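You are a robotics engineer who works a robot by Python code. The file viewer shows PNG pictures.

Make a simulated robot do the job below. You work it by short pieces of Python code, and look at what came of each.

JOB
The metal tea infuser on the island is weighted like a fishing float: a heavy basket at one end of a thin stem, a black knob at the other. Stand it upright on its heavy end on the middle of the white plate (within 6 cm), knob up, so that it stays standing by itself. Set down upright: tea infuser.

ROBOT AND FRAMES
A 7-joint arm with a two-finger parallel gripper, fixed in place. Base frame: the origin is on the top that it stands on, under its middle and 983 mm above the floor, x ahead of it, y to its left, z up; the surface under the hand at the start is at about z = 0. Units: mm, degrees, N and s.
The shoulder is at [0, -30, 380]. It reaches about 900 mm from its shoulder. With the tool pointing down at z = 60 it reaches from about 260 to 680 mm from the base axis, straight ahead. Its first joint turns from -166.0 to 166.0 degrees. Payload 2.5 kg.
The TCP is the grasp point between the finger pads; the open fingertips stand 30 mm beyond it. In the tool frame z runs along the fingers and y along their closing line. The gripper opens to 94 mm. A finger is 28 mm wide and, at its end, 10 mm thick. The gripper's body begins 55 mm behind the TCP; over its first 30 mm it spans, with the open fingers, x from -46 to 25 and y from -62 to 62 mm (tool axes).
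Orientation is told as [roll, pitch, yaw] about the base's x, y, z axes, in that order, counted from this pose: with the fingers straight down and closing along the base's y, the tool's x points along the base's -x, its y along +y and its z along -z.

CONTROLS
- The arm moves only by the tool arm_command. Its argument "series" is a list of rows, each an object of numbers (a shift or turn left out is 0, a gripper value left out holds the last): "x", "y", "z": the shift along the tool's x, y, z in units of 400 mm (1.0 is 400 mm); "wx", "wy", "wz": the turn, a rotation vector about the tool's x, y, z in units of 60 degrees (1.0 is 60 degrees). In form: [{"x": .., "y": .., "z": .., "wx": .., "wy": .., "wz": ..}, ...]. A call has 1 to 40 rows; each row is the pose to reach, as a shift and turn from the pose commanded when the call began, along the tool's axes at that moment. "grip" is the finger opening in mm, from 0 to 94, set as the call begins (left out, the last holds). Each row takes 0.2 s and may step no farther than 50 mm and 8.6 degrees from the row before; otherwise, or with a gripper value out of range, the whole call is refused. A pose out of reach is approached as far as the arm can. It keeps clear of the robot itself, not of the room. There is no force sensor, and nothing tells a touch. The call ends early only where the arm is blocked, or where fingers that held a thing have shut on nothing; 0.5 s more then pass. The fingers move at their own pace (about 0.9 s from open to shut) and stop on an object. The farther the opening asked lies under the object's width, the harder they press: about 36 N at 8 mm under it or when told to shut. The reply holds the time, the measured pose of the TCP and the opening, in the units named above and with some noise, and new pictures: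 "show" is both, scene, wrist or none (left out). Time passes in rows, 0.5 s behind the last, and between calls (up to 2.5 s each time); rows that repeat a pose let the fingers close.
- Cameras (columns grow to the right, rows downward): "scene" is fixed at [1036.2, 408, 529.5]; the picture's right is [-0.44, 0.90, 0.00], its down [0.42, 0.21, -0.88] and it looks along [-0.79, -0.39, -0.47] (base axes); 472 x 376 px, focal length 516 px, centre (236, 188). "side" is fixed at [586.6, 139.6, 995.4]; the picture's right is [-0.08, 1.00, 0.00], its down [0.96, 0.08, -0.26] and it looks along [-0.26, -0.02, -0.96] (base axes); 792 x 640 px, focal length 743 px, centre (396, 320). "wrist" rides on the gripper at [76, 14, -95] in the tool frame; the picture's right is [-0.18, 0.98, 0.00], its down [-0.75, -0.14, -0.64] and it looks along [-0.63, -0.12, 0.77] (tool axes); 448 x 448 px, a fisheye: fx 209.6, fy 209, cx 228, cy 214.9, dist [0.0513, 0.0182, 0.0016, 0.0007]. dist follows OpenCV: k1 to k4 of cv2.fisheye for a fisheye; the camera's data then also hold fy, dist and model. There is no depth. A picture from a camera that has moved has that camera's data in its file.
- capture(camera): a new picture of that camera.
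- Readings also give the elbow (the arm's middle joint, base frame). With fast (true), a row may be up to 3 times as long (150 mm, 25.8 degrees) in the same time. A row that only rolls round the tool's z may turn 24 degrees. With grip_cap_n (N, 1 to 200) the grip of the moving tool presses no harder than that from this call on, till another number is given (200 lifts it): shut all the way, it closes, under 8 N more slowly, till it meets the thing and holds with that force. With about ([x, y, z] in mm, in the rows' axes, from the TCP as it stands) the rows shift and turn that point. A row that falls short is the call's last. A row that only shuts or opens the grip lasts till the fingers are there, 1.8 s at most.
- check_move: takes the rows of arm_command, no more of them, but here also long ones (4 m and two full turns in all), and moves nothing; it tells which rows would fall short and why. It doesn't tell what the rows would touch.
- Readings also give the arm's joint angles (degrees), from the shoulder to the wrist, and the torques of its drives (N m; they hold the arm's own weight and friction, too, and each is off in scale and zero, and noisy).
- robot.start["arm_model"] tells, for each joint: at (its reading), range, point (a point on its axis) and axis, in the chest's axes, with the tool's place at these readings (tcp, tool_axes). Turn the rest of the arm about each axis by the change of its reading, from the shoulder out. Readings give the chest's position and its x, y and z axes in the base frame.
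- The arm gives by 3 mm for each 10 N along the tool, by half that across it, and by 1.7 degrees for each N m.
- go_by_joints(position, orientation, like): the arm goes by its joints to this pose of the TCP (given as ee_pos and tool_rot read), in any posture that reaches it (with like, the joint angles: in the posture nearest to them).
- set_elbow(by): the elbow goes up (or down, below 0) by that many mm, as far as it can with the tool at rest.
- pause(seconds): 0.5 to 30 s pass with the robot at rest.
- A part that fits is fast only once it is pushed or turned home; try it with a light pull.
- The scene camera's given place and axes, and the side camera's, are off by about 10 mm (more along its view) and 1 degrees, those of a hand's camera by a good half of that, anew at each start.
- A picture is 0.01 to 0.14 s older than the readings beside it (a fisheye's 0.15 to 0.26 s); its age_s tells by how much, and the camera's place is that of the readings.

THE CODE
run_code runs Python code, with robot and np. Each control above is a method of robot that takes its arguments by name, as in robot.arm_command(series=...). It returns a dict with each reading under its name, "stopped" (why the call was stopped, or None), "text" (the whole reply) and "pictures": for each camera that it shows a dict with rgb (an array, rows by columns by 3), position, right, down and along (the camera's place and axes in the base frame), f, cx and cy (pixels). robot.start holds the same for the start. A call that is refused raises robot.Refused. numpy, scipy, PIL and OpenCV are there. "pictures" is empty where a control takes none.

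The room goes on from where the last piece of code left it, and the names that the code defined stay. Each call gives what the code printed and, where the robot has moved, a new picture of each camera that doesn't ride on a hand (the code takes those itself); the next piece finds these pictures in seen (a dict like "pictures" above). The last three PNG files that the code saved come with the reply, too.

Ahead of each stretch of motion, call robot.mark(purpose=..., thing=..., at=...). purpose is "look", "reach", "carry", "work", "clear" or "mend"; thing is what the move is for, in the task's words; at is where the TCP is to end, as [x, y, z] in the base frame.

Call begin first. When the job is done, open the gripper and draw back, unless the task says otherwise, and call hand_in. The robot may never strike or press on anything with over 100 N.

Request:
begin()

```text
The code runs in /workdir/runs/start0.
time_s: 0.0
ee_pos: [384.4, 31.7, 337.8]
tool_rot: [0.0, 0.0, 0.1]
finger_gap: 94.0
joint angles: [-9.0, 13.2, 0.0, 117.8, 0.0, 49.0, 9.1]
joint torques: [-1.45, -13.13, 0.09, -5.93, 0.14, -0.07, -0.08]
elbow: [118.2, -12.5, 726.7]
chest position: [0.7, -0.3, 380.0]
chest axes: [[1.0, 0.0004, 0.0], [-0.0004, 1.0, 0.0], [0.0, 0.0, 1.0]]
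at 0 s; pictures: scene, side
```

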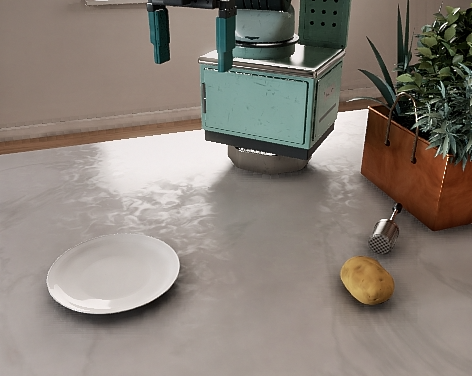

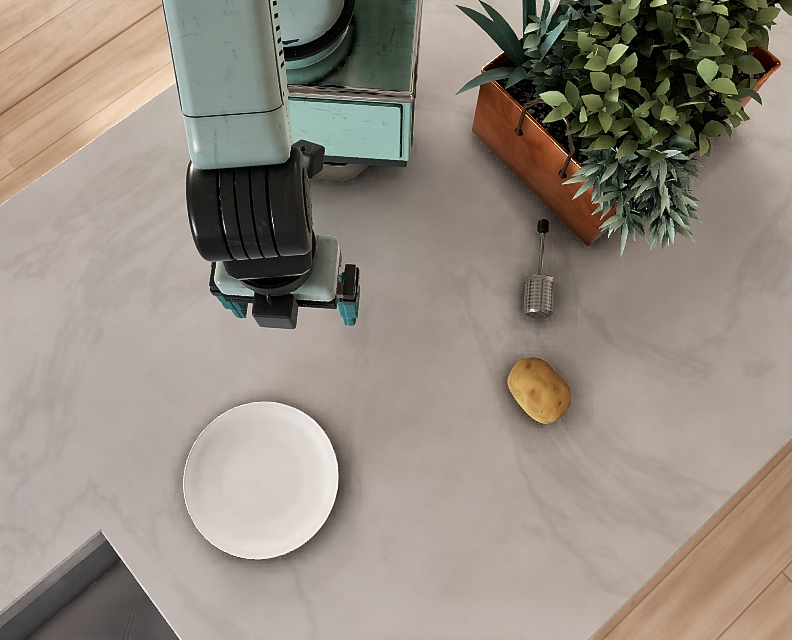

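```python
from PIL import Image
import cv2
S=robot.start
print(S.keys())
print(S['arm_model'])
for k,v in S['pictures'].items():
    print(k,{a:b for a,b in v.items() if a!='rgb'})
def crop(p,box,s,name):
    im=Image.fromarray(p['rgb']).crop(box)
    im.resize((im.width*s,im.height*s),Image.BICUBIC).save(name)
P=S['pictures']
crop(P['side'],(490,200,620,340),7,'a.png')
crop(P['scene'],(340,180,450,280),9,'b.png')
w=robot.capture(camera='wrist')
print({a:b for a,b in w['pictures']['wrist'].items() if a!='rgb'})
crop(w['pictures']['wrist'],(0,0,448,448),2,'c.png')
```

```text
dict_keys(['stopped', 'text', 'time_s', 'ee_pos', 'tool_rot', 'finger_gap', 'joint angles', 'joint torques', 'elbow', 'chest position', 'chest axes', 'pictures', 'arm_model'])
{'at': [-9.04, 13.2, 0.03, 117.82, -0.01, 48.98, 9.06], 'range': [[-164.0, 164.0], [-84.0, 118.0], [-147.0, 147.0], [2.0, 147.0], [-164.0, 164.0], [-115.0, 115.0], [-172.0, 172.0]], 'point': [[0.0, -30.0, -110.0], [0.0, -30.0, 0.0], [24.7, -26.1, 106.8], [118.3, -11.1, 347.5], [219.8, 5.1, 307.5], [384.1, 31.3, 162.8], [384.1, 31.3, 92.8]], 'axis': [[0.0, 0.0, -1.0], [-0.1572, 0.9876, 0.0], [0.2256, 0.0359, 0.9736], [-0.1577, 0.9875, 0.0001], [0.745, 0.1191, -0.6563], [-0.1579, 0.9875, -0.0001], [0.0, -0.0001, -1.0]], 'slides': [False, False, False, False, False, False, False], 'tcp': [384.1, 31.3, -42.2], 'tool_axes': [[-1.0, -0.0004, 0.0], [-0.0004, 1.0, -0.0001], [0.0, -0.0001, -1.0]]}
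scene {'position': array([1036.2,  408. ,  529.5]), 'right': array([-0.4432,  0.8964,  0.    ]), 'down': array([ 0.4204,  0.2079, -0.8832]), 'along': array([-0.7917, -0.3914, -0.469 ]), 'f': 516.5, 'cx': 236.0, 'cy': 188.0, 'age_s': 0.04}
wrist {'position': array([308.3,  45.9, 435. ]), 'right': array([0.1834, 0.9831, 0.0012]), 'down': array([ 0.7537, -0.1414,  0.6417]), 'along': array([ 0.631 , -0.1167, -0.7669]), 'f': 209.6, 'cx': 228.0, 'cy': 214.9, 'fy': 209.0, 'dist': array([0.0513, 0.0182, 0.0016, 0.0007]), 'model': 'fisheye', 'age_s': 0.249}
side {'position': array([586.6, 139.6, 995.4]), 'right': array([-0.0783,  0.9969,  0.    ]), 'down': array([ 0.962 ,  0.0756, -0.2622]), 'along': array([-0.2614, -0.0205, -0.965 ]), 'f': 742.6, 'cx': 396.0, 'cy': 320.0, 'age_s': 0.042}
{'position': array([308.3,  45.9, 435. ]), 'right': array([0.1834, 0.9831, 0.0012]), 'down': array([ 0.7537, -0.1414,  0.6417]), 'along': array([ 0.631 , -0.1167, -0.7669]), 'f': 209.6, 'cx': 228.0, 'cy': 214.9, 'fy': 209.0, 'dist': array([0.0513, 0.0182, 0.0016, 0.0007]), 'model': 'fisheye', 'age_s': 0.249}
at 0 s; pictures: a.png, b.png, c.png
```

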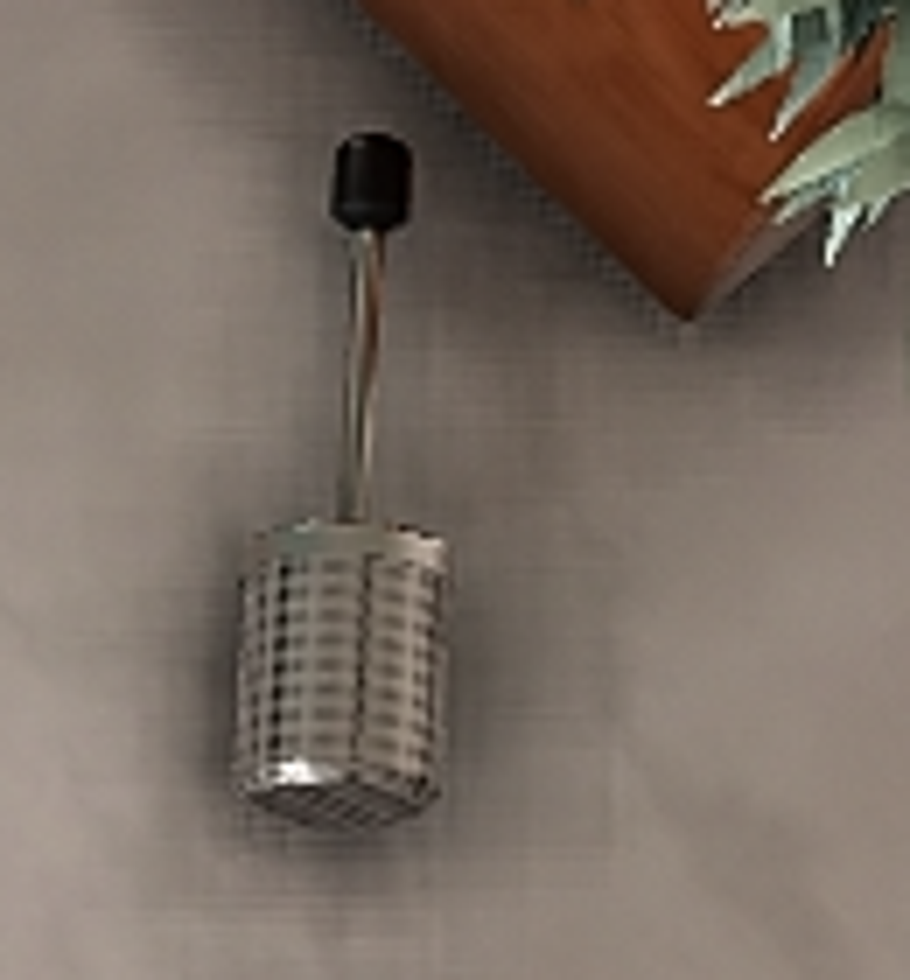

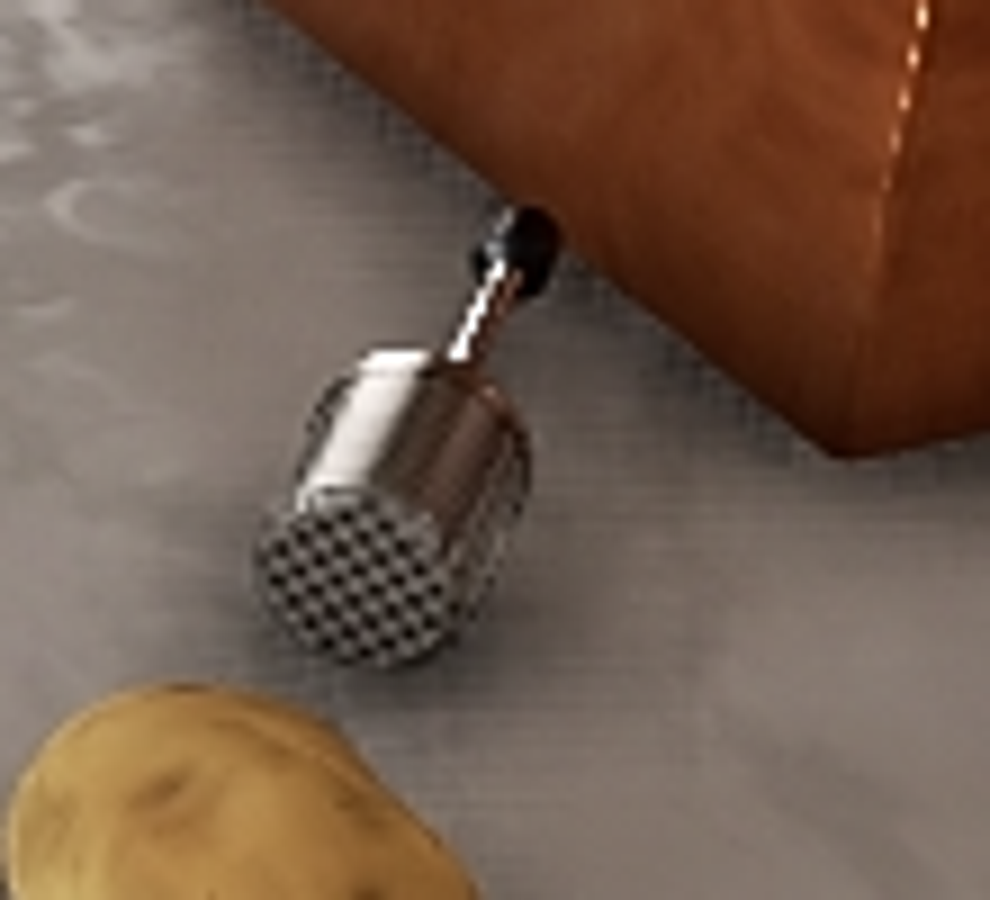

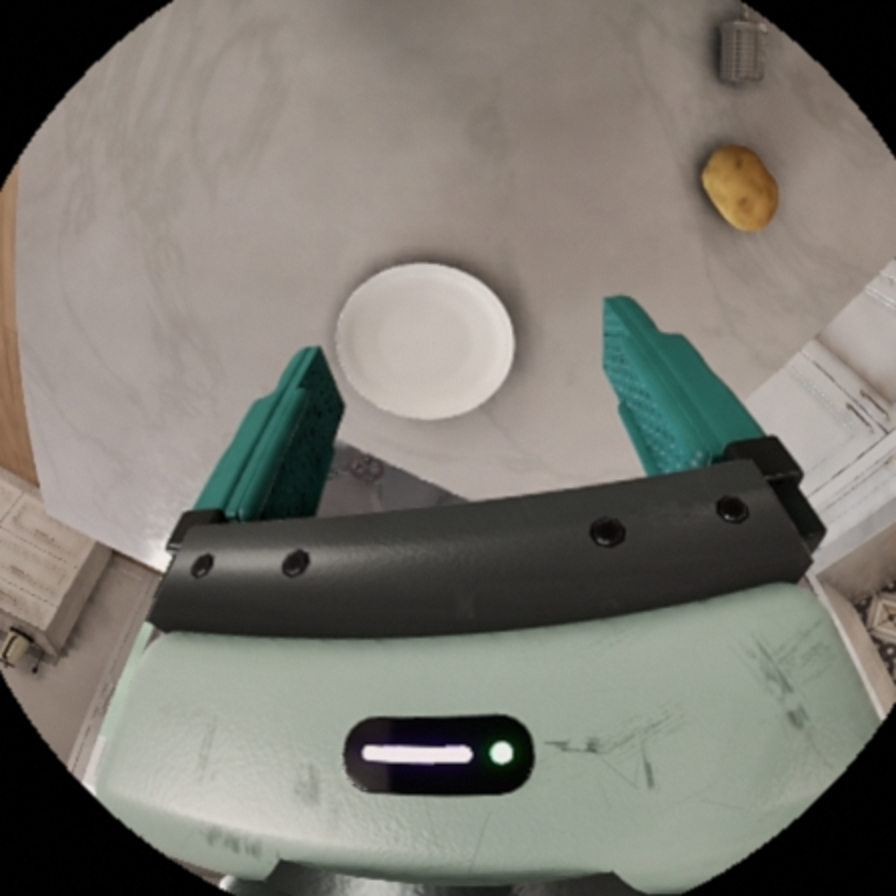

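```python
def ray(p,u,v):
    if p.get('model')=='fisheye':
        K=np.array([[p['f'],0,p['cx']],[0,p['fy'],p['cy']],[0,0,1.]])
        x=(u-p['cx'])/p['f']; y=(v-p['cy'])/p['fy']; td=np.hypot(x,y); t=td; k=p['dist']
        for i in range(30):
            t=td/(1+k[0]*t**2+k[1]*t**4+k[2]*t**6+k[3]*t**8)
        d=np.sin(t)*(x*p['right']+y*p['down'])/max(td,1e-9)+np.cos(t)*p['along']
    else:
        d=(u-p['cx'])/p['f']*p['right']+(v-p['cy'])/p['f']*p['down']+p['along']
    return np.array(p['position'],float),d/np.linalg.norm(d)
def proj(p,X):
    d=np.array(X,float)-p['position']; x,y,z=d@p['right'],d@p['down'],d@p['along']
    if p.get('model')=='fisheye':
        r=np.hypot(x,y); t=np.arctan2(r,z);k=p['dist']; td=t*(1+k[0]*t**2+k[1]*t**4+k[2]*t**6+k[3]*t**8)
        return np.array([p['cx']+p['f']*td*x/r,p['cy']+p['fy']*td*y/r])
    return np.array([p['cx']+p['f']*x/z,p['cy']+p['f']*y/z])
def onz(p,u,v,z):
    o,d=ray(p,u,v); return o+d*(z-o[2])/d[2]
def tri(*rs):
    A=np.zeros((3,3));b=np.zeros(3)
    for o,d in rs:
        M=np.eye(3)-np.outer(d,d);A+=M;b+=M@o
    X=np.linalg.solve(A,b)
    return X,[round(float(np.linalg.norm(np.cross(X-o,d))),1) for o,d in rs]
np.set_printoptions(precision=1,suppress=True)
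sd,sc,wr=P['side'],P['scene'],w['pictures']['wrist']
A=lambda x,y:(490+x/7-.5,200+y/7-.5)
B=lambda x,y:(340+x/9-.5,180+y/9-.5)
print('knob',tri(ray(sd,*A(372,180)),ray(sc,*B(517,250))))
print('bottom',tri(ray(sd,*A(338,797)),ray(sc,*B(352,580))))
print('bottom',tri(ray(sd,*A(338,797)),ray(wr,372,40)))
print('planter corner',tri(ray(sd,*A(688,322)),ray(sc,*B(848,460))))
print('potato',tri(ray(sd,539,390),ray(sc,367,280),ray(wr,370,93.5)))
print('plate',tri(ray(sd,261,480),ray(sc,114,273),ray(wr,212.5,170)))
for z in (0,20):
  print(z,onz(sd,*A(372,180),z),onz(sd,*A(338,797),z),onz(sd,*A(350,545),z),onz(sd,*A(238,660),z),onz(sd,*A(446,670),z))
  print(onz(sd,261,480,z),onz(sd,183,480,z),onz(sd,339,480,z),onz(sc,114,273,z),onz(wr,212.5,170,z))
crop(sd,(140,0,440,350),3,'a.png')
crop(sc,(0,0,472,376),2,'b.png')
crop(sd,(440,0,792,300),3,'c.png')
```

```text
knob (array([185. , 308.8,  61.2]), [2.1, 2.1])
bottom (array([308.2, 305.5,  55.8]), [0.8, 0.8])
bottom (array([289.3, 314.8,  26.3]), [10.9, 10.9])
planter corner (array([200.2, 376.7,  39.2]), [3.5, 3.5])
potato (array([393.1, 312. ,  39.2]), [13.8, 4.6, 11.8])
plate (array([534.7, -39.4,  21.9]), [14.0, 16.8, 21.1])
0 [159.5 317.7   0. ] [292.  314.5   0. ] [239.  315.4   0. ] [265.  293.7   0. ] [263.8 335.3   0. ]
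[547.7 -41.1   0. ] [ 555.7 -143.1    0. ] [539.7  60.9   0. ] [503.7 -82.3   0. ] [525.6 -30.7   0. ]
20 [168.1 314.2  20. ] [297.9 311.   20. ] [245.9 311.9  20. ] [271.4 290.6  20. ] [270.3 331.4  20. ]
[548.5 -37.5  20. ] [ 556.4 -137.5   20. ] [540.7  62.5  20. ] [523.8 -63.8  20. ] [515.6 -27.2  20. ]
at 0 s; pictures: a.png, b.png, c.png
```

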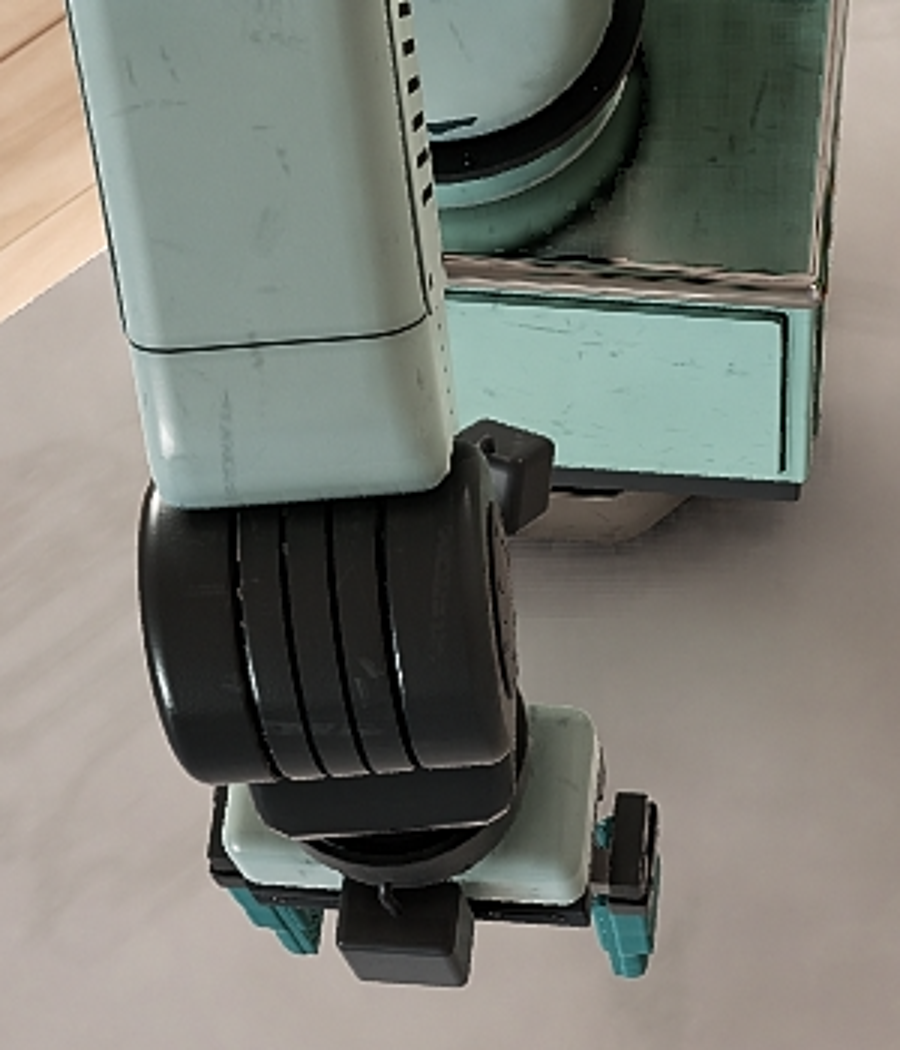

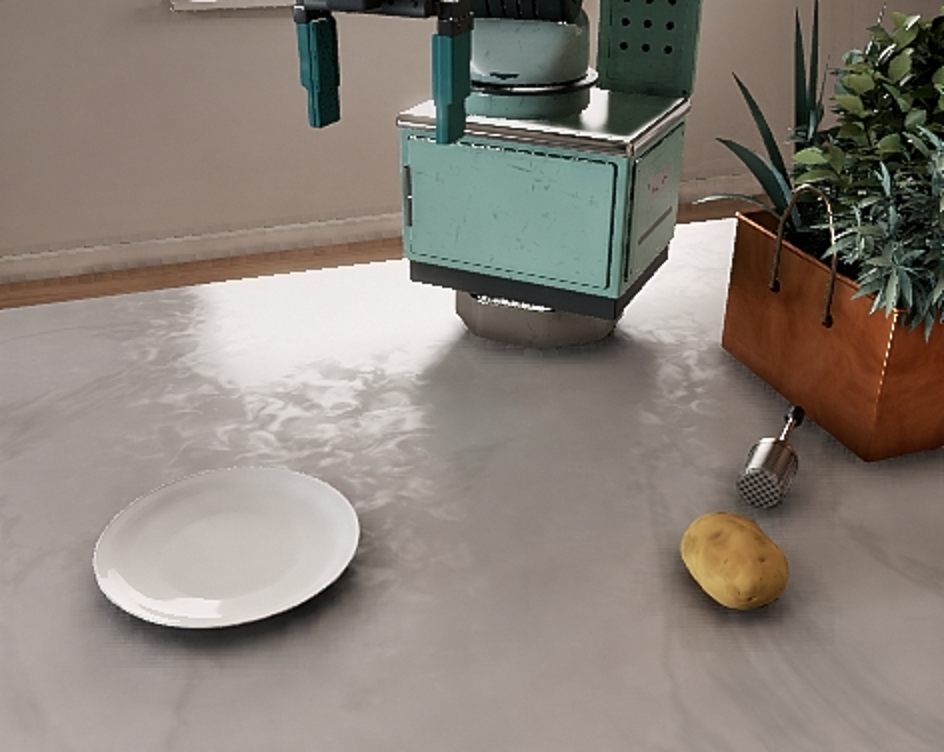

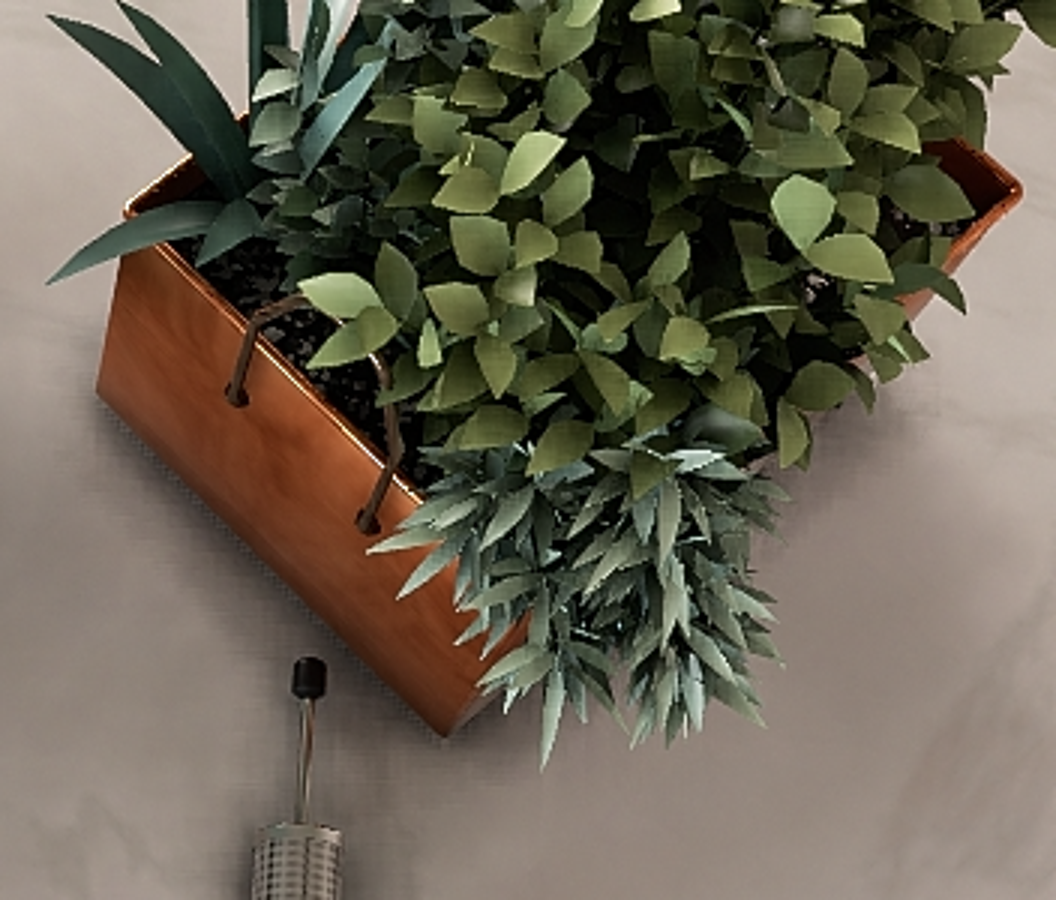

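```python
def avg(cam,n=6):
    ps=[robot.capture(camera=cam)['pictures'][cam] for i in range(n)]
    p=dict(ps[-1]); p['rgb']=np.mean([q['rgb'].astype(float) for q in ps],0).round().astype(np.uint8)
    for k in ('position','right','down','along'): p[k]=np.mean([q[k] for q in ps],0)
    return p
sd0,sc0,wr0=avg('side'),avg('scene'),avg('wrist')
from PIL import ImageDraw
def gcrop(p,box,s,step=10,gamma=1.0,marks=()):
    a=(255*(p['rgb']/255.)**gamma).astype(np.uint8)
    im=Image.fromarray(a).crop(box); im=im.resize((im.width*s,im.height*s),Image.BICUBIC)
    d=ImageDraw.Draw(im)
    for x in range(-(-box[0]//step)*step,box[2],step):
        d.text(((x-box[0])*s+2,0),str(x),fill=(255,255,0))
        for y in range(-(-box[1]//step)*step,box[3],step):
            X,Y=(x-box[0])*s,(y-box[1])*s; d.line([X-2,Y,X+2,Y],fill=(255,255,0)); d.line([X,Y-2,X,Y+2],fill=(255,255,0))
    for y in range(-(-box[1]//step)*step,box[3],step): d.text((0,(y-box[1])*s+2),str(y),fill=(255,255,0))
    for m in marks:
        X,Y=(m[0]-box[0])*s,(m[1]-box[1])*s; d.ellipse([X-2,Y-2,X+2,Y+2],fill=(255,0,0))
    return im
tips=[np.array([384.4+a,31.7+b,307.8]) for a in(-14,14) for b in(-57,-47,47,57)]
gcrop(sc0,(135,0,255,85),9,gamma=.7,marks=[proj(sc0,t) for t in tips]).save('a.png')
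gcrop(sd0,(200,225,370,340),7,gamma=.7,marks=[proj(sd0,t) for t in tips]).save('b.png')
gcrop(wr0,(90,115,390,275),4,20,gamma=.7,marks=[proj(wr0,t) for t in tips]).save('c.png')
print(wr0['position'],robot.capture(camera='side')['text'])
```

```text
[308.3  45.9 435. ] taken
at 0 s; pictures: a.png, b.png, c.png
```

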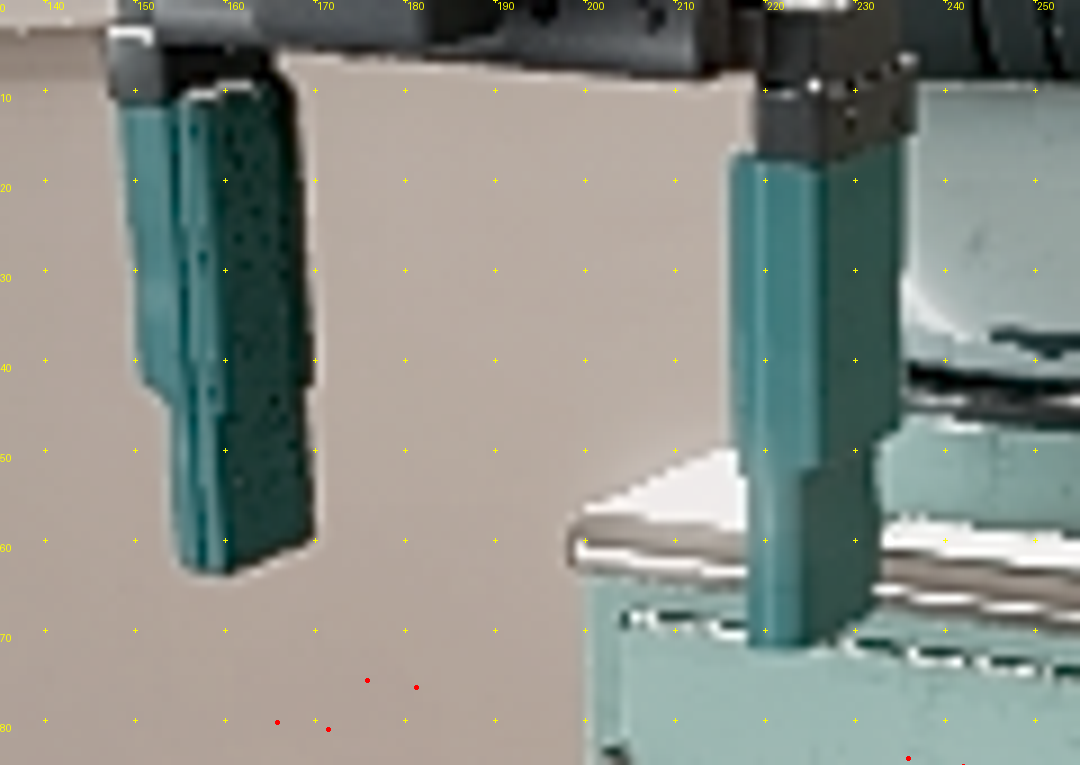

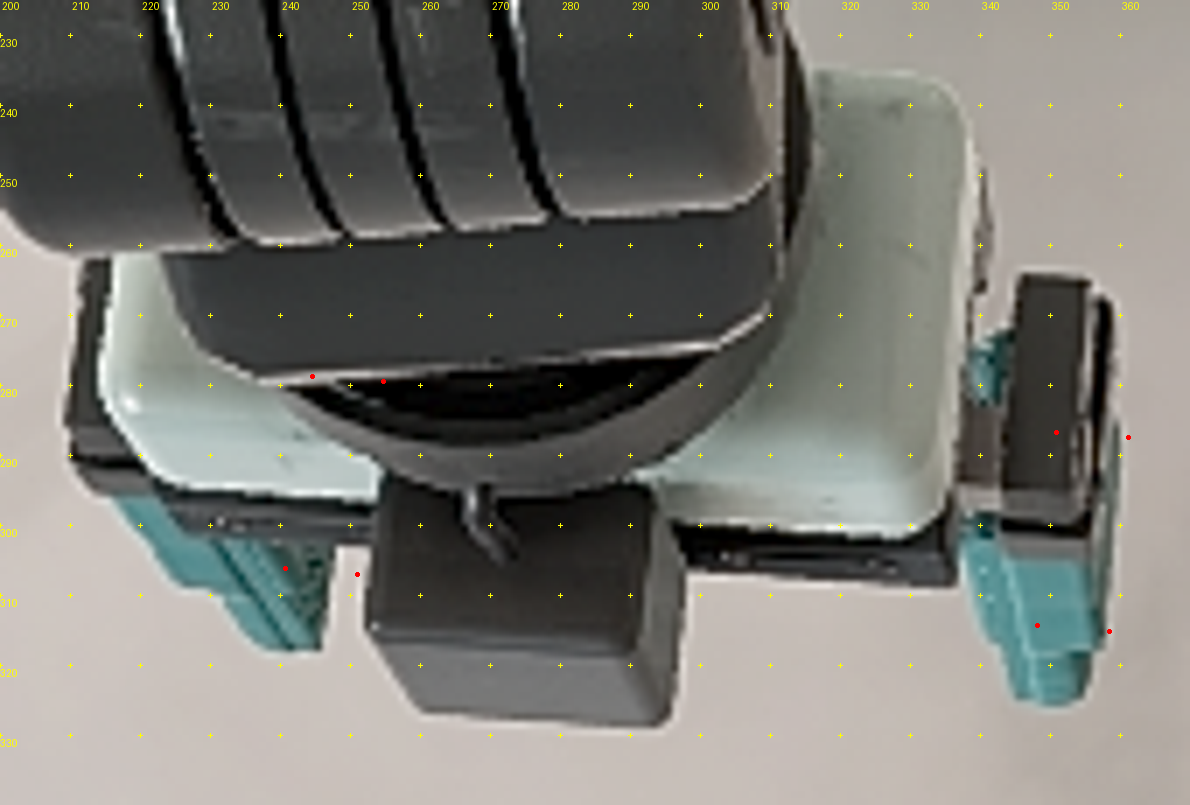

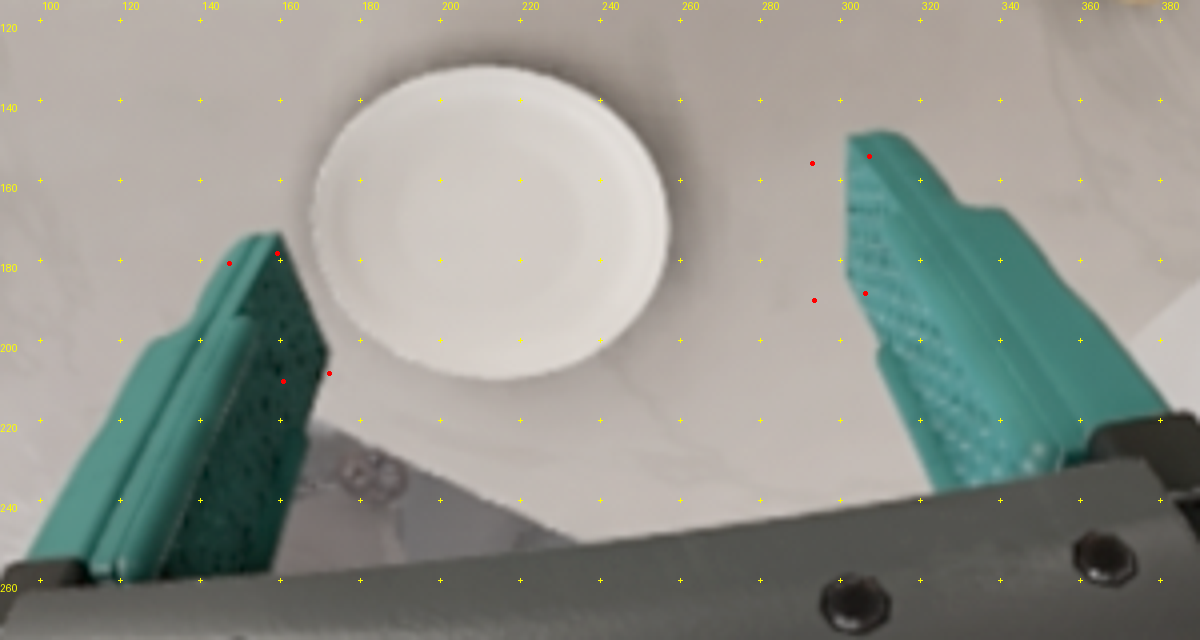

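```python
gcrop(sc0,(290,40,472,240),6,gamma=.7).save('a.png')
gcrop(sd0,(390,50,640,270),5,gamma=.7).save('b.png')
gcrop(wr0,(320,0,420,130),8,gamma=.7).save('c.png')
```

```text
at 0 s; pictures: a.png, b.png, c.png
```

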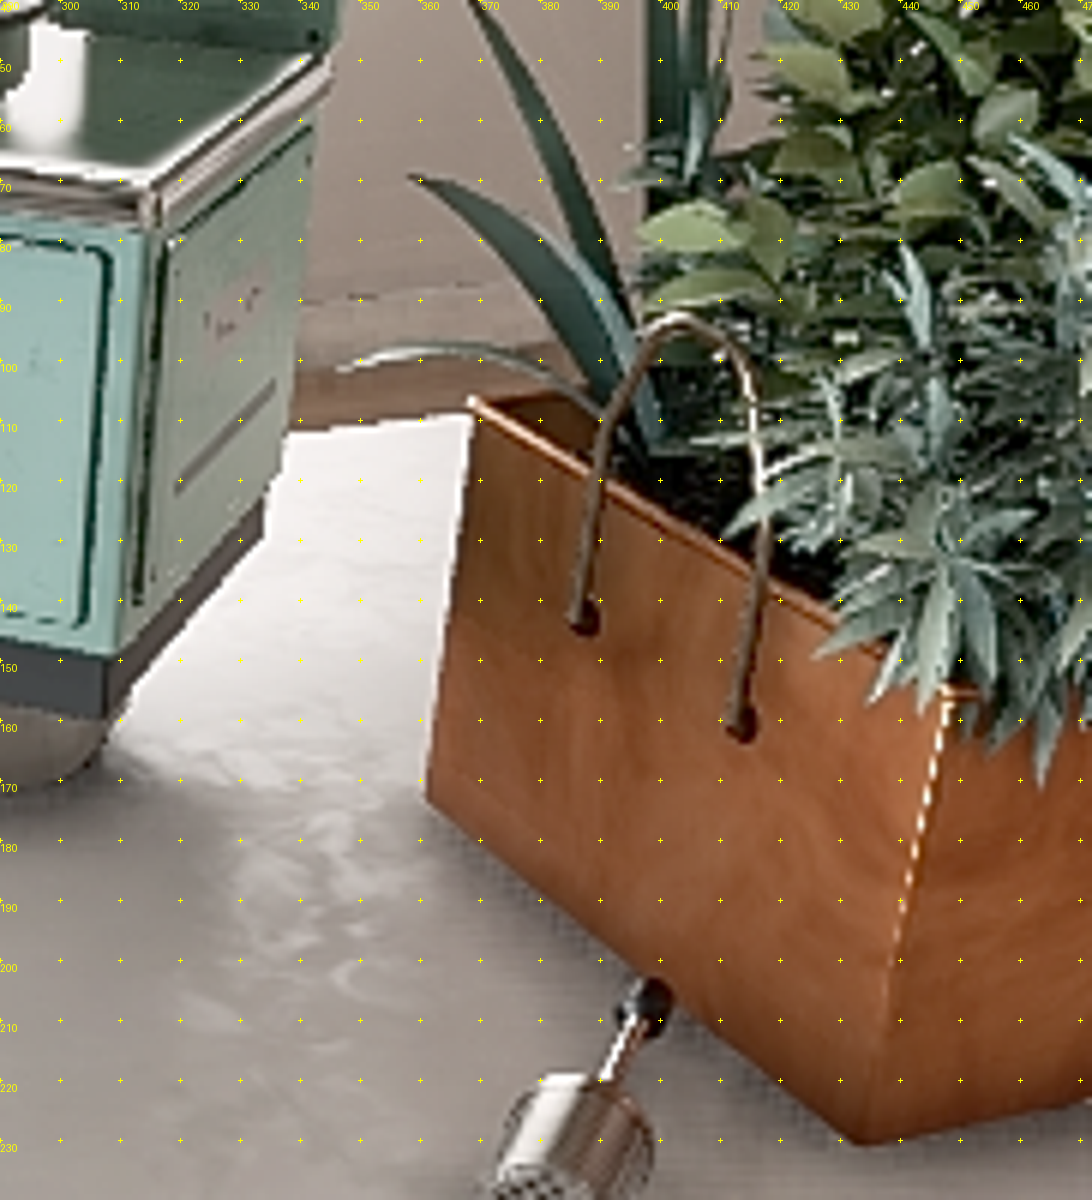

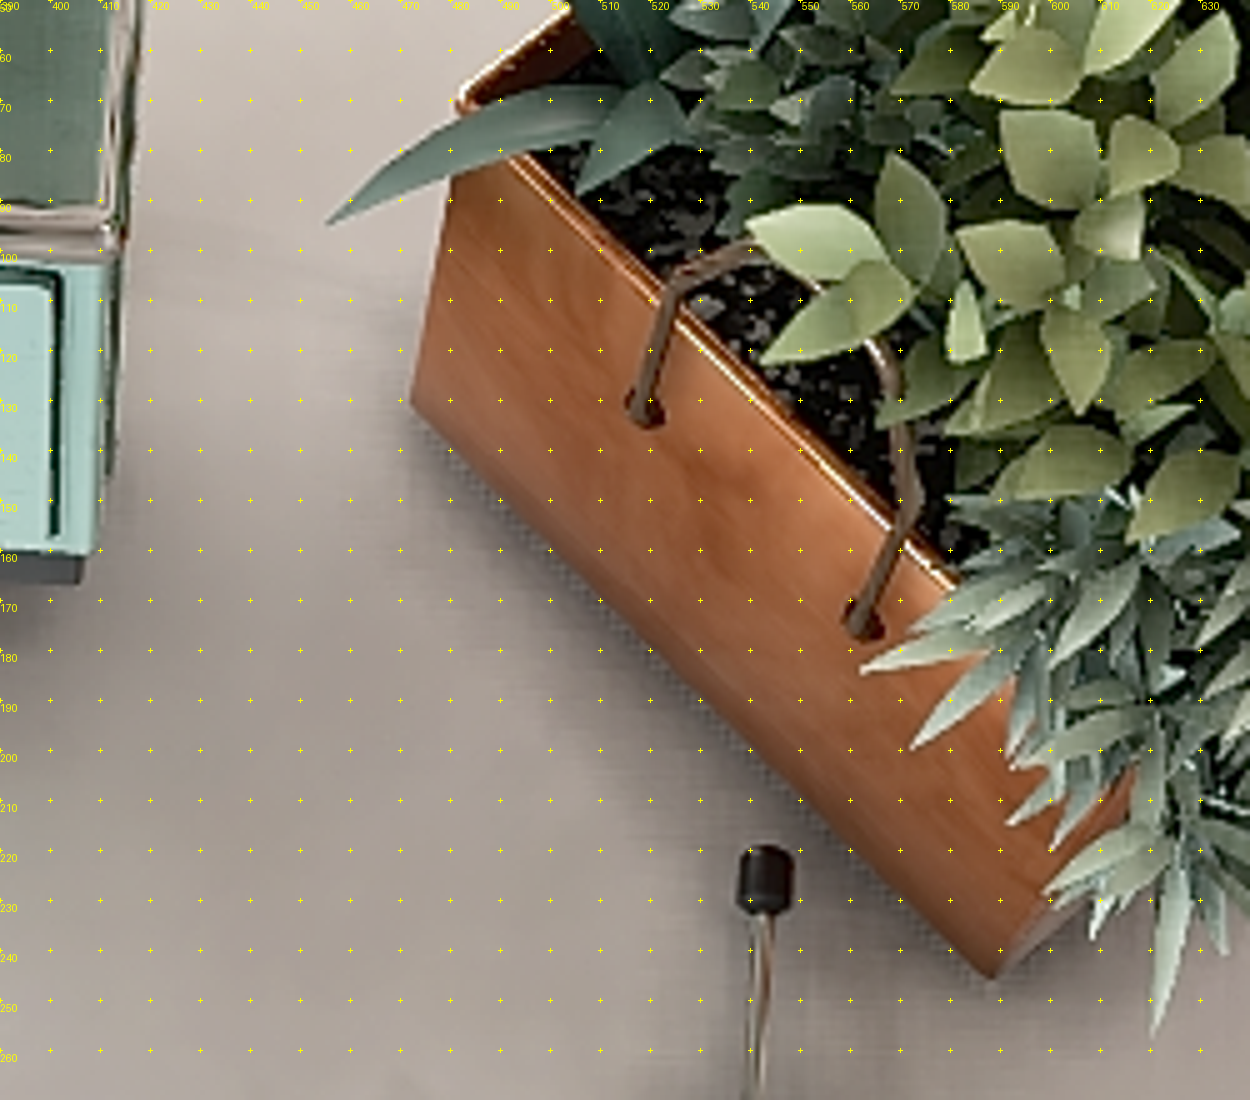

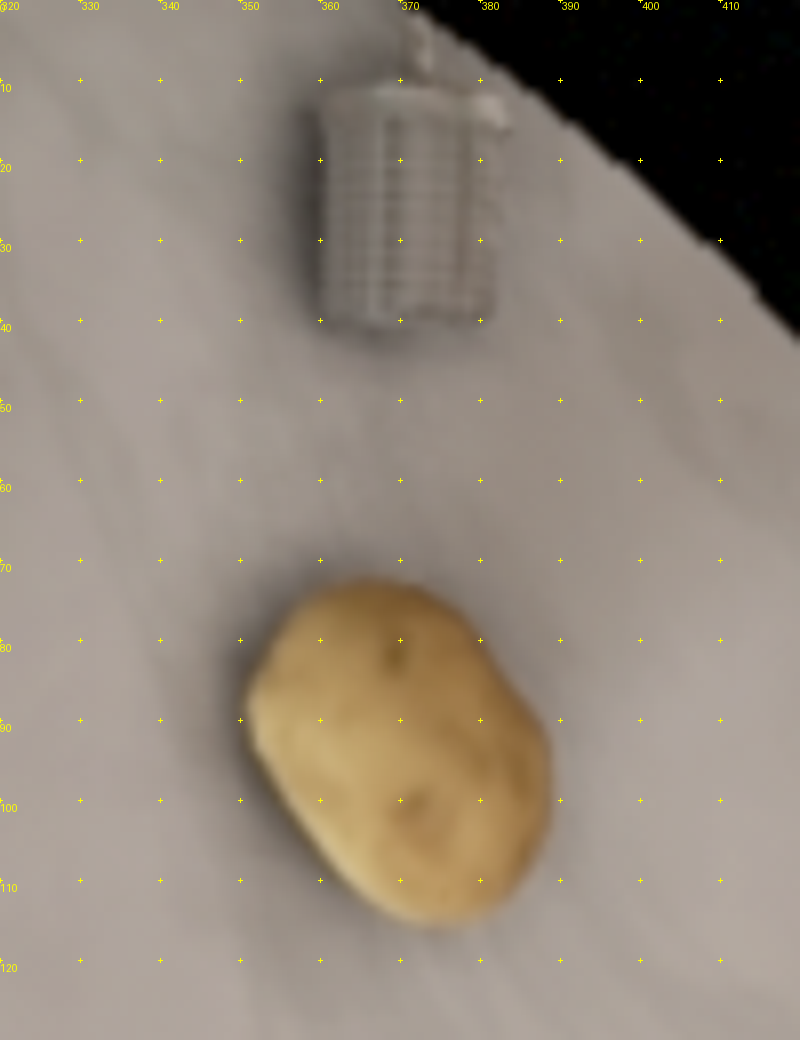

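```python
from scipy.spatial.transform import Rotation as Rot
from scipy.optimize import least_squares
from scipy.ndimage import map_coordinates, gaussian_filter
def rim(p,c,ax,ang=0,n=36,wd=5):
    g=gaussian_filter(p['rgb'].astype(float).mean(2),0.7); out=[]
    ca,sa=np.cos(np.radians(ang)),np.sin(np.radians(ang)); M=np.array([[ca,-sa],[sa,ca]])
    for t in np.linspace(0,2*np.pi,n,endpoint=False):
        q=np.array(c)+M@[ax[0]*np.cos(t),ax[1]*np.sin(t)]; nn=M@[np.cos(t)/ax[0],np.sin(t)/ax[1]]; nn/=np.linalg.norm(nn)
        s=np.arange(-wd,wd,.1); pts=q+s[:,None]*nn
        v=map_coordinates(g,[pts[:,1]-.5,pts[:,0]-.5],order=3); i=np.argmin(np.gradient(v)); out.append(pts[i])
    return np.array(out)
rims={'sd':rim(sd0,(261,480),(78,79)),'sc':rim(sc0,(113.5,273.5),(67,39),-10,wd=3.5),'w0':rim(wr0,(212.5,170.5),(45,39),5)}
R0=np.diag([-1.,1,-1])
def Rtool(rpy): return Rot.from_euler('xyz',rpy,degrees=True).as_matrix()@R0
def rpy(R): return Rot.from_matrix(R@R0.T).as_euler('xyz',degrees=True)
poses={'0':(np.array(S['ee_pos']),Rtool(S['tool_rot']))}
wpics={'w0':(wr0,'0')}
def adj(p,x,Rf=np.eye(3)):
    q=dict(p); Rr=Rot.from_rotvec(Rf@np.radians(x[3:6])).as_matrix()
    q['position']=p['position']+Rf@x[:3]
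    for k in('right','down','along'): q[k]=Rr@p[k]
    return q
A=lambda x,y:(490+x/7,200+y/7)
B=lambda x,y:(340+x/9,180+y/9)
pts={
 'pc1':dict(sd=(588.2,246),sc=(434.2,231.1),z=(0,1.5)),
 'pc2':dict(sd=(472,130.6),sc=(360.8,173),z=(0,1.5)),
 'pt2':dict(sd=(481.5,70.5),sc=(368.5,107)),
 'h1':dict(sd=(519,132),sc=(387.3,143)),
 'h2':dict(sd=(562.6,174.2),sc=(413.5,160.6)),
 'leaf':dict(sd=(455,94.8),sc=(346,101.6)),
 'leaf2':dict(sd=(539.2,95),sc=(396.2,78.6)),
 'leaf3':dict(sd=(542,122.4),sc=(397,90.6)),
 'leaf4':dict(sd=(562,184.3),sc=(405,113.6)),
 'leaf5':dict(sd=(572,199.8),sc=(410.5,129)),
 'sk':dict(sd=(406.2,166.6),sc=(307.6,159.6)),
 'bx':dict(sd=(408.6,160.6),sc=(309.2,149.2)),
 'knob':dict(sd=A(372,180),sc=B(517,250),z=(19,4)),
 'bot':dict(sd=A(338,797),sc=B(352,580),w0=(370.8,39.8),z=(19.5,2)),
 'pot':dict(sd=(539.3,390.5),sc=(367.5,280.5),w0=(370,94),sig=2),
}
# hand-fixed points: (cam,pose,tool xyz,uv)
hp=[('sc','0',(-13,-47,30),(160.5,64)),('sc','0',(13,-47,30),(170,60)),('sc','0',(-13,47,30),(218,71.8)),
    ('sd','0',(-13,-47,30),(245.8,318)),('sd','0',(-13,47,30),(344.3,325)),
    ('w0','0',(13,-47,30),(159.5,173)),('w0','0',(-13,-47,30),(172.3,203)),('w0','0',(13,47,30),(302,148.3)),('w0','0',(-13,47,30),(301.7,184))]
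def cams(x):
    C={'sd':adj(sd0,x[0:6]),'sc':adj(sc0,x[6:12])}
    for k,(p,ps) in wpics.items(): C[k]=adj(p,x[12:18],poses[ps][1])
    return C
def solve():
    names=list(pts)
    def res(x):
        C=cams(x); r=[]
        r+=list(x[0:3]/8)+list(x[3:6]/.9)+list(x[6:9]/8)+list(x[9:12]/.9)+list(x[12:15]/4.5)+list(x[15:18]/.55)
        cx,cy,cz,rad=x[18:22]
        for k,uv in rims.items():
            for u,v in uv:
                X=onz(C[k],u,v,cz); d=X[:2]-[cx,cy]; Y=np.r_[[cx,cy]+d/np.linalg.norm(d)*rad,cz]
                r.append(np.sign(np.linalg.norm(d)-rad)*np.linalg.norm(proj(C[k],Y)-[u,v])/1.2)
        for i,n in enumerate(names):
            X=x[22+3*i:25+3*i]; o=pts[n]
            for k in C:
                if k in o: r+=list((proj(C[k],X)-o[k])/o.get('sig',.7))
            if 'z' in o: r.append((X[2]-o['z'][0])/o['z'][1])
        for k,ps,t,uv in hp:
            r+=list((proj(C[k],poses[ps][0]+poses[ps][1]@t)-uv)/(1.5 if k[0]=='w' else .9))
        return np.array(r)
    C=cams(np.zeros(18))
    x0=np.r_[np.zeros(18),540,-35,20,100,np.concatenate([tri(*[ray(C[k],*pts[n][k]) for k in C if k in pts[n]])[0] for n in names])]
    s=least_squares(res,x0,loss='soft_l1')
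    cov=np.linalg.inv(s.jac.T@s.jac); sg=np.sqrt(np.diag(cov))
    print('cost',s.cost,len(s.fun),'\n',s.x[:18].reshape(3,6),'\nplate',s.x[18:22],sg[18:22]); C=cams(s.x); X={}
    for i,n in enumerate(names):
        X[n]=s.x[22+3*i:25+3*i]; print(n,X[n],sg[22+3*i:25+3*i],[proj(C[k],X[n])-pts[n][k] for k in C if k in pts[n]])
    print(s.fun[-2*len(hp):])
    return s.x,C,X
xs,C,X=solve()
```

```text
cost 23.727695403797647 212 
 [[ -3.4   2.4   0.2  -0.    0.6  -0.5]
 [-13.4   2.9 -20.6   0.3  -0.5  -0.4]
 [ -7.5  -4.1   4.5   0.1   0.1   0.1]] 
plate [531.2 -35.3  20.6  99.6] [2.  1.6 2.4 0.6]
pc1 [172.8 390.5   0.2] [3.7 3.4 1.3] [array([ 0.3, -0.1]), array([-0.4,  0.2])]
pc2 [ -0.6 216.1  -0.3] [4.1 3.4 1.4] [array([-0. ,  0.1]), array([ 0.1, -0.2])]
pt2 [ -2.  213.8 149.4] [3.8 3.  2.6] [array([ 0.1, -0. ]), array([-0.1,  0. ])]
h1 [ 58.1 271.2 104. ] [3.6 3.  2.4] [array([-0.2,  0.1]), array([ 0.3, -0. ])]
h2 [116.2 330.4 103.2] [3.4 3.  2.3] [array([-0.2,  0.1]), array([ 0.4, -0.1])]
leaf [ 51.6 179.7 172.5] [3.2 2.7 2.3] [array([-0.1,  0. ]), array([ 0.1, -0. ])]
leaf2 [ 89.2 273.7 241. ] [2.9 2.6 2.1] [array([-0.,  0.]), array([ 0., -0.])]
leaf3 [116.3 280.4 227.6] [2.8 2.7 2.1] [array([ 0.5, -0.1]), array([-1. ,  0.1])]
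leaf4 [186.2 307.6 212.9] [2.6 2.6 2. ] [array([ 0.6, -0.1]), array([-1.6,  0.1])]
leaf5 [195.1 323.3 192.2] [2.7 2.5 2. ] [array([ 0.1, -0. ]), array([-0.1,  0. ])]
sk [ 92.9 122.6  52. ] [3.5 2.6 2.7] [array([ 0., -0.]), array([-0.,  0.])]
bx [ 97.  125.8  77.7] [3.3 2.5 2.6] [array([-0.,  0.]), array([ 0., -0.])]
knob [155.5 320.9  21.4] [3.5 3.1 2.2] [array([-0.2, -0. ]), array([0.3, 0.1])]
bot [285.8 316.   19.7] [2.8 2.7 1.5] [array([-0.7,  0.2]), array([0.5, 0.1]), array([ 0.3, -0.2])]
pot [391.7 319.9  21.6] [3.4 3.2 4.1] [array([ 0. , -0.3]), array([-0.7,  0.4]), array([ 1. , -0.1])]
[ 0.3 -0.1  0.3 -0.3 -0.1 -0.   0.4  0.3 -1.  -0.3  0.6 -0.   0.4  0.
 -0.4  0.5 -0.3 -0.5]
at 0 s; pictures: none, as the robot has not moved
```

```python
from scipy.spatial.transform import Slerp
for uv in [(302,140),(324,147),(322,168),(310,178)]:
    print('cam',[poses['0'][1].T@(onz(C['sd'],*uv,z)-poses['0'][0]) for z in (430,460)])
for uv in [(253,315),(291,318),(260,327),(295,329)]:
    print('box',[poses['0'][1].T@(onz(C['sd'],*uv,z)-poses['0'][0]) for z in (400,430,460)])
for n,uv in dict(top=A(350,548),k0=A(368,228),k1=A(374,138),l=A(238,660),r=A(446,672),s1=A(343,400),s2=A(376,402)).items(): print(n,onz(C['sd'],*uv,20))
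for a,b in [((591,215),(425.5,149.5)),((600.5,219),(434,157.5)),((599,228.5),(434,129)),((620,257),(446,133))]: print(tri(ray(C['sd'],*a),ray(C['sc'],*b)))
def frame(x,z):
    x=np.array(x,float);x/=np.linalg.norm(x);z=np.array(z,float);z=z-x*(x@z);z/=np.linalg.norm(z);return np.c_[x,np.cross(z,x),z]
def rows(cur,ps):
    p0,Rc=cur;out=[]
    for p,R in ps:
        d=Rc.T@(p-p0)/400; wv=Rot.from_matrix(Rc.T@R).as_rotvec(degrees=True)/60
        out.append(dict(zip(('x','y','z','wx','wy','wz'),map(float,np.r_[d,wv]))))
    return out
cur=poses['0']
ax=X['knob']-X['bot'];ax[2]=0;ax/=np.linalg.norm(ax); side=np.cross(ax,[0,0,1.])
be=np.radians(25); Rg=frame(ax,np.sin(be)*side+[0,0,-np.cos(be)])
cpt=X['bot']+ax*75;cpt[2]=20
pg=cpt-20*Rg[:,2]; ppre=pg-70*Rg[:,2]
print(side,rpy(Rg),pg,ppre)
for az in (45,65,90,-65):
    a=np.radians(az);Rf=frame([0,0,1],[np.cos(a),np.sin(a),0]);pf=np.array([531,-35,83.])-20*Rf[:,2]
    ps=[(ppre,Rg),(pg,Rg),(pg-110*Rg[:,2],Rg),(pf+[0,0,70],Rf),(pf,Rf),(pf-70*Rf[:,2]+[0,0,20],Rf)]
    r=robot.check_move(series=rows(cur,ps)); print(az,r)
```

```text
cam [array([113.8,   8.9, -92.2]), array([  97.2,   14.2, -122.2])]
cam [array([108.4,  28.2, -92.2]), array([  92.1,   32.5, -122.2])]
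cam [array([ 88.8,  28.3, -92.2]), array([  73.5,   32.7, -122.2])]
cam [array([ 78.9,  19.2, -92.2]), array([  64.2,   24. , -122.2])]
box [array([-34.7, -20.6, -62.2]), array([-43. , -14. , -92.2]), array([ -51.3,   -7.4, -122.2])]
box [array([-35.1,  11.3, -62.2]), array([-43.4,  16.3, -92.2]), array([ -51.7,   21.3, -122.2])]
box [array([-44.6, -13.5, -62.2]), array([-52.4,  -7.3, -92.2]), array([ -60.2,   -1.1, -122.2])]
box [array([-44.4,  15.7, -62.2]), array([-52.2,  20.4, -92.2]), array([ -59.9,   25.2, -122.2])]
top [233.9 318.4  20. ]
k0 [165.4 320.9  20. ]
k1 [145.7 321.8  20. ]
l [258.8 296.8  20. ]
r [258.4 337.7  20. ]
s1 [202.8 316.5  20. ]
s2 [202.7 323.1  20. ]
(array([199.9, 352.6, 163.6]), [0.2, 0.2])
(array([198.9, 367.5, 151.8]), [0.1, 0.1])
(array([236. , 355.8, 211.5]), [6.0, 6.0])
(array([273.6, 375.6, 222.6]), [5.6, 5.6])
[ 0.  1. -0.] [25.   0.  -2.1] [210.6 310.4  38.1] [209.5 280.8 101.6]
45 {'stopped': None, 'text': 'every row is in reach', 'every row is in reach': '', 'pictures': {}}
65 {'stopped': None, 'text': 'every row is in reach', 'every row is in reach': '', 'pictures': {}}
90 {'stopped': None, 'text': 'every row is in reach', 'every row is in reach': '', 'pictures': {}}
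-65 {'stopped': None, 'text': 'every row is in reach', 'every row is in reach': '', 'pictures': {}}
at 0 s; pictures: scene, side
```

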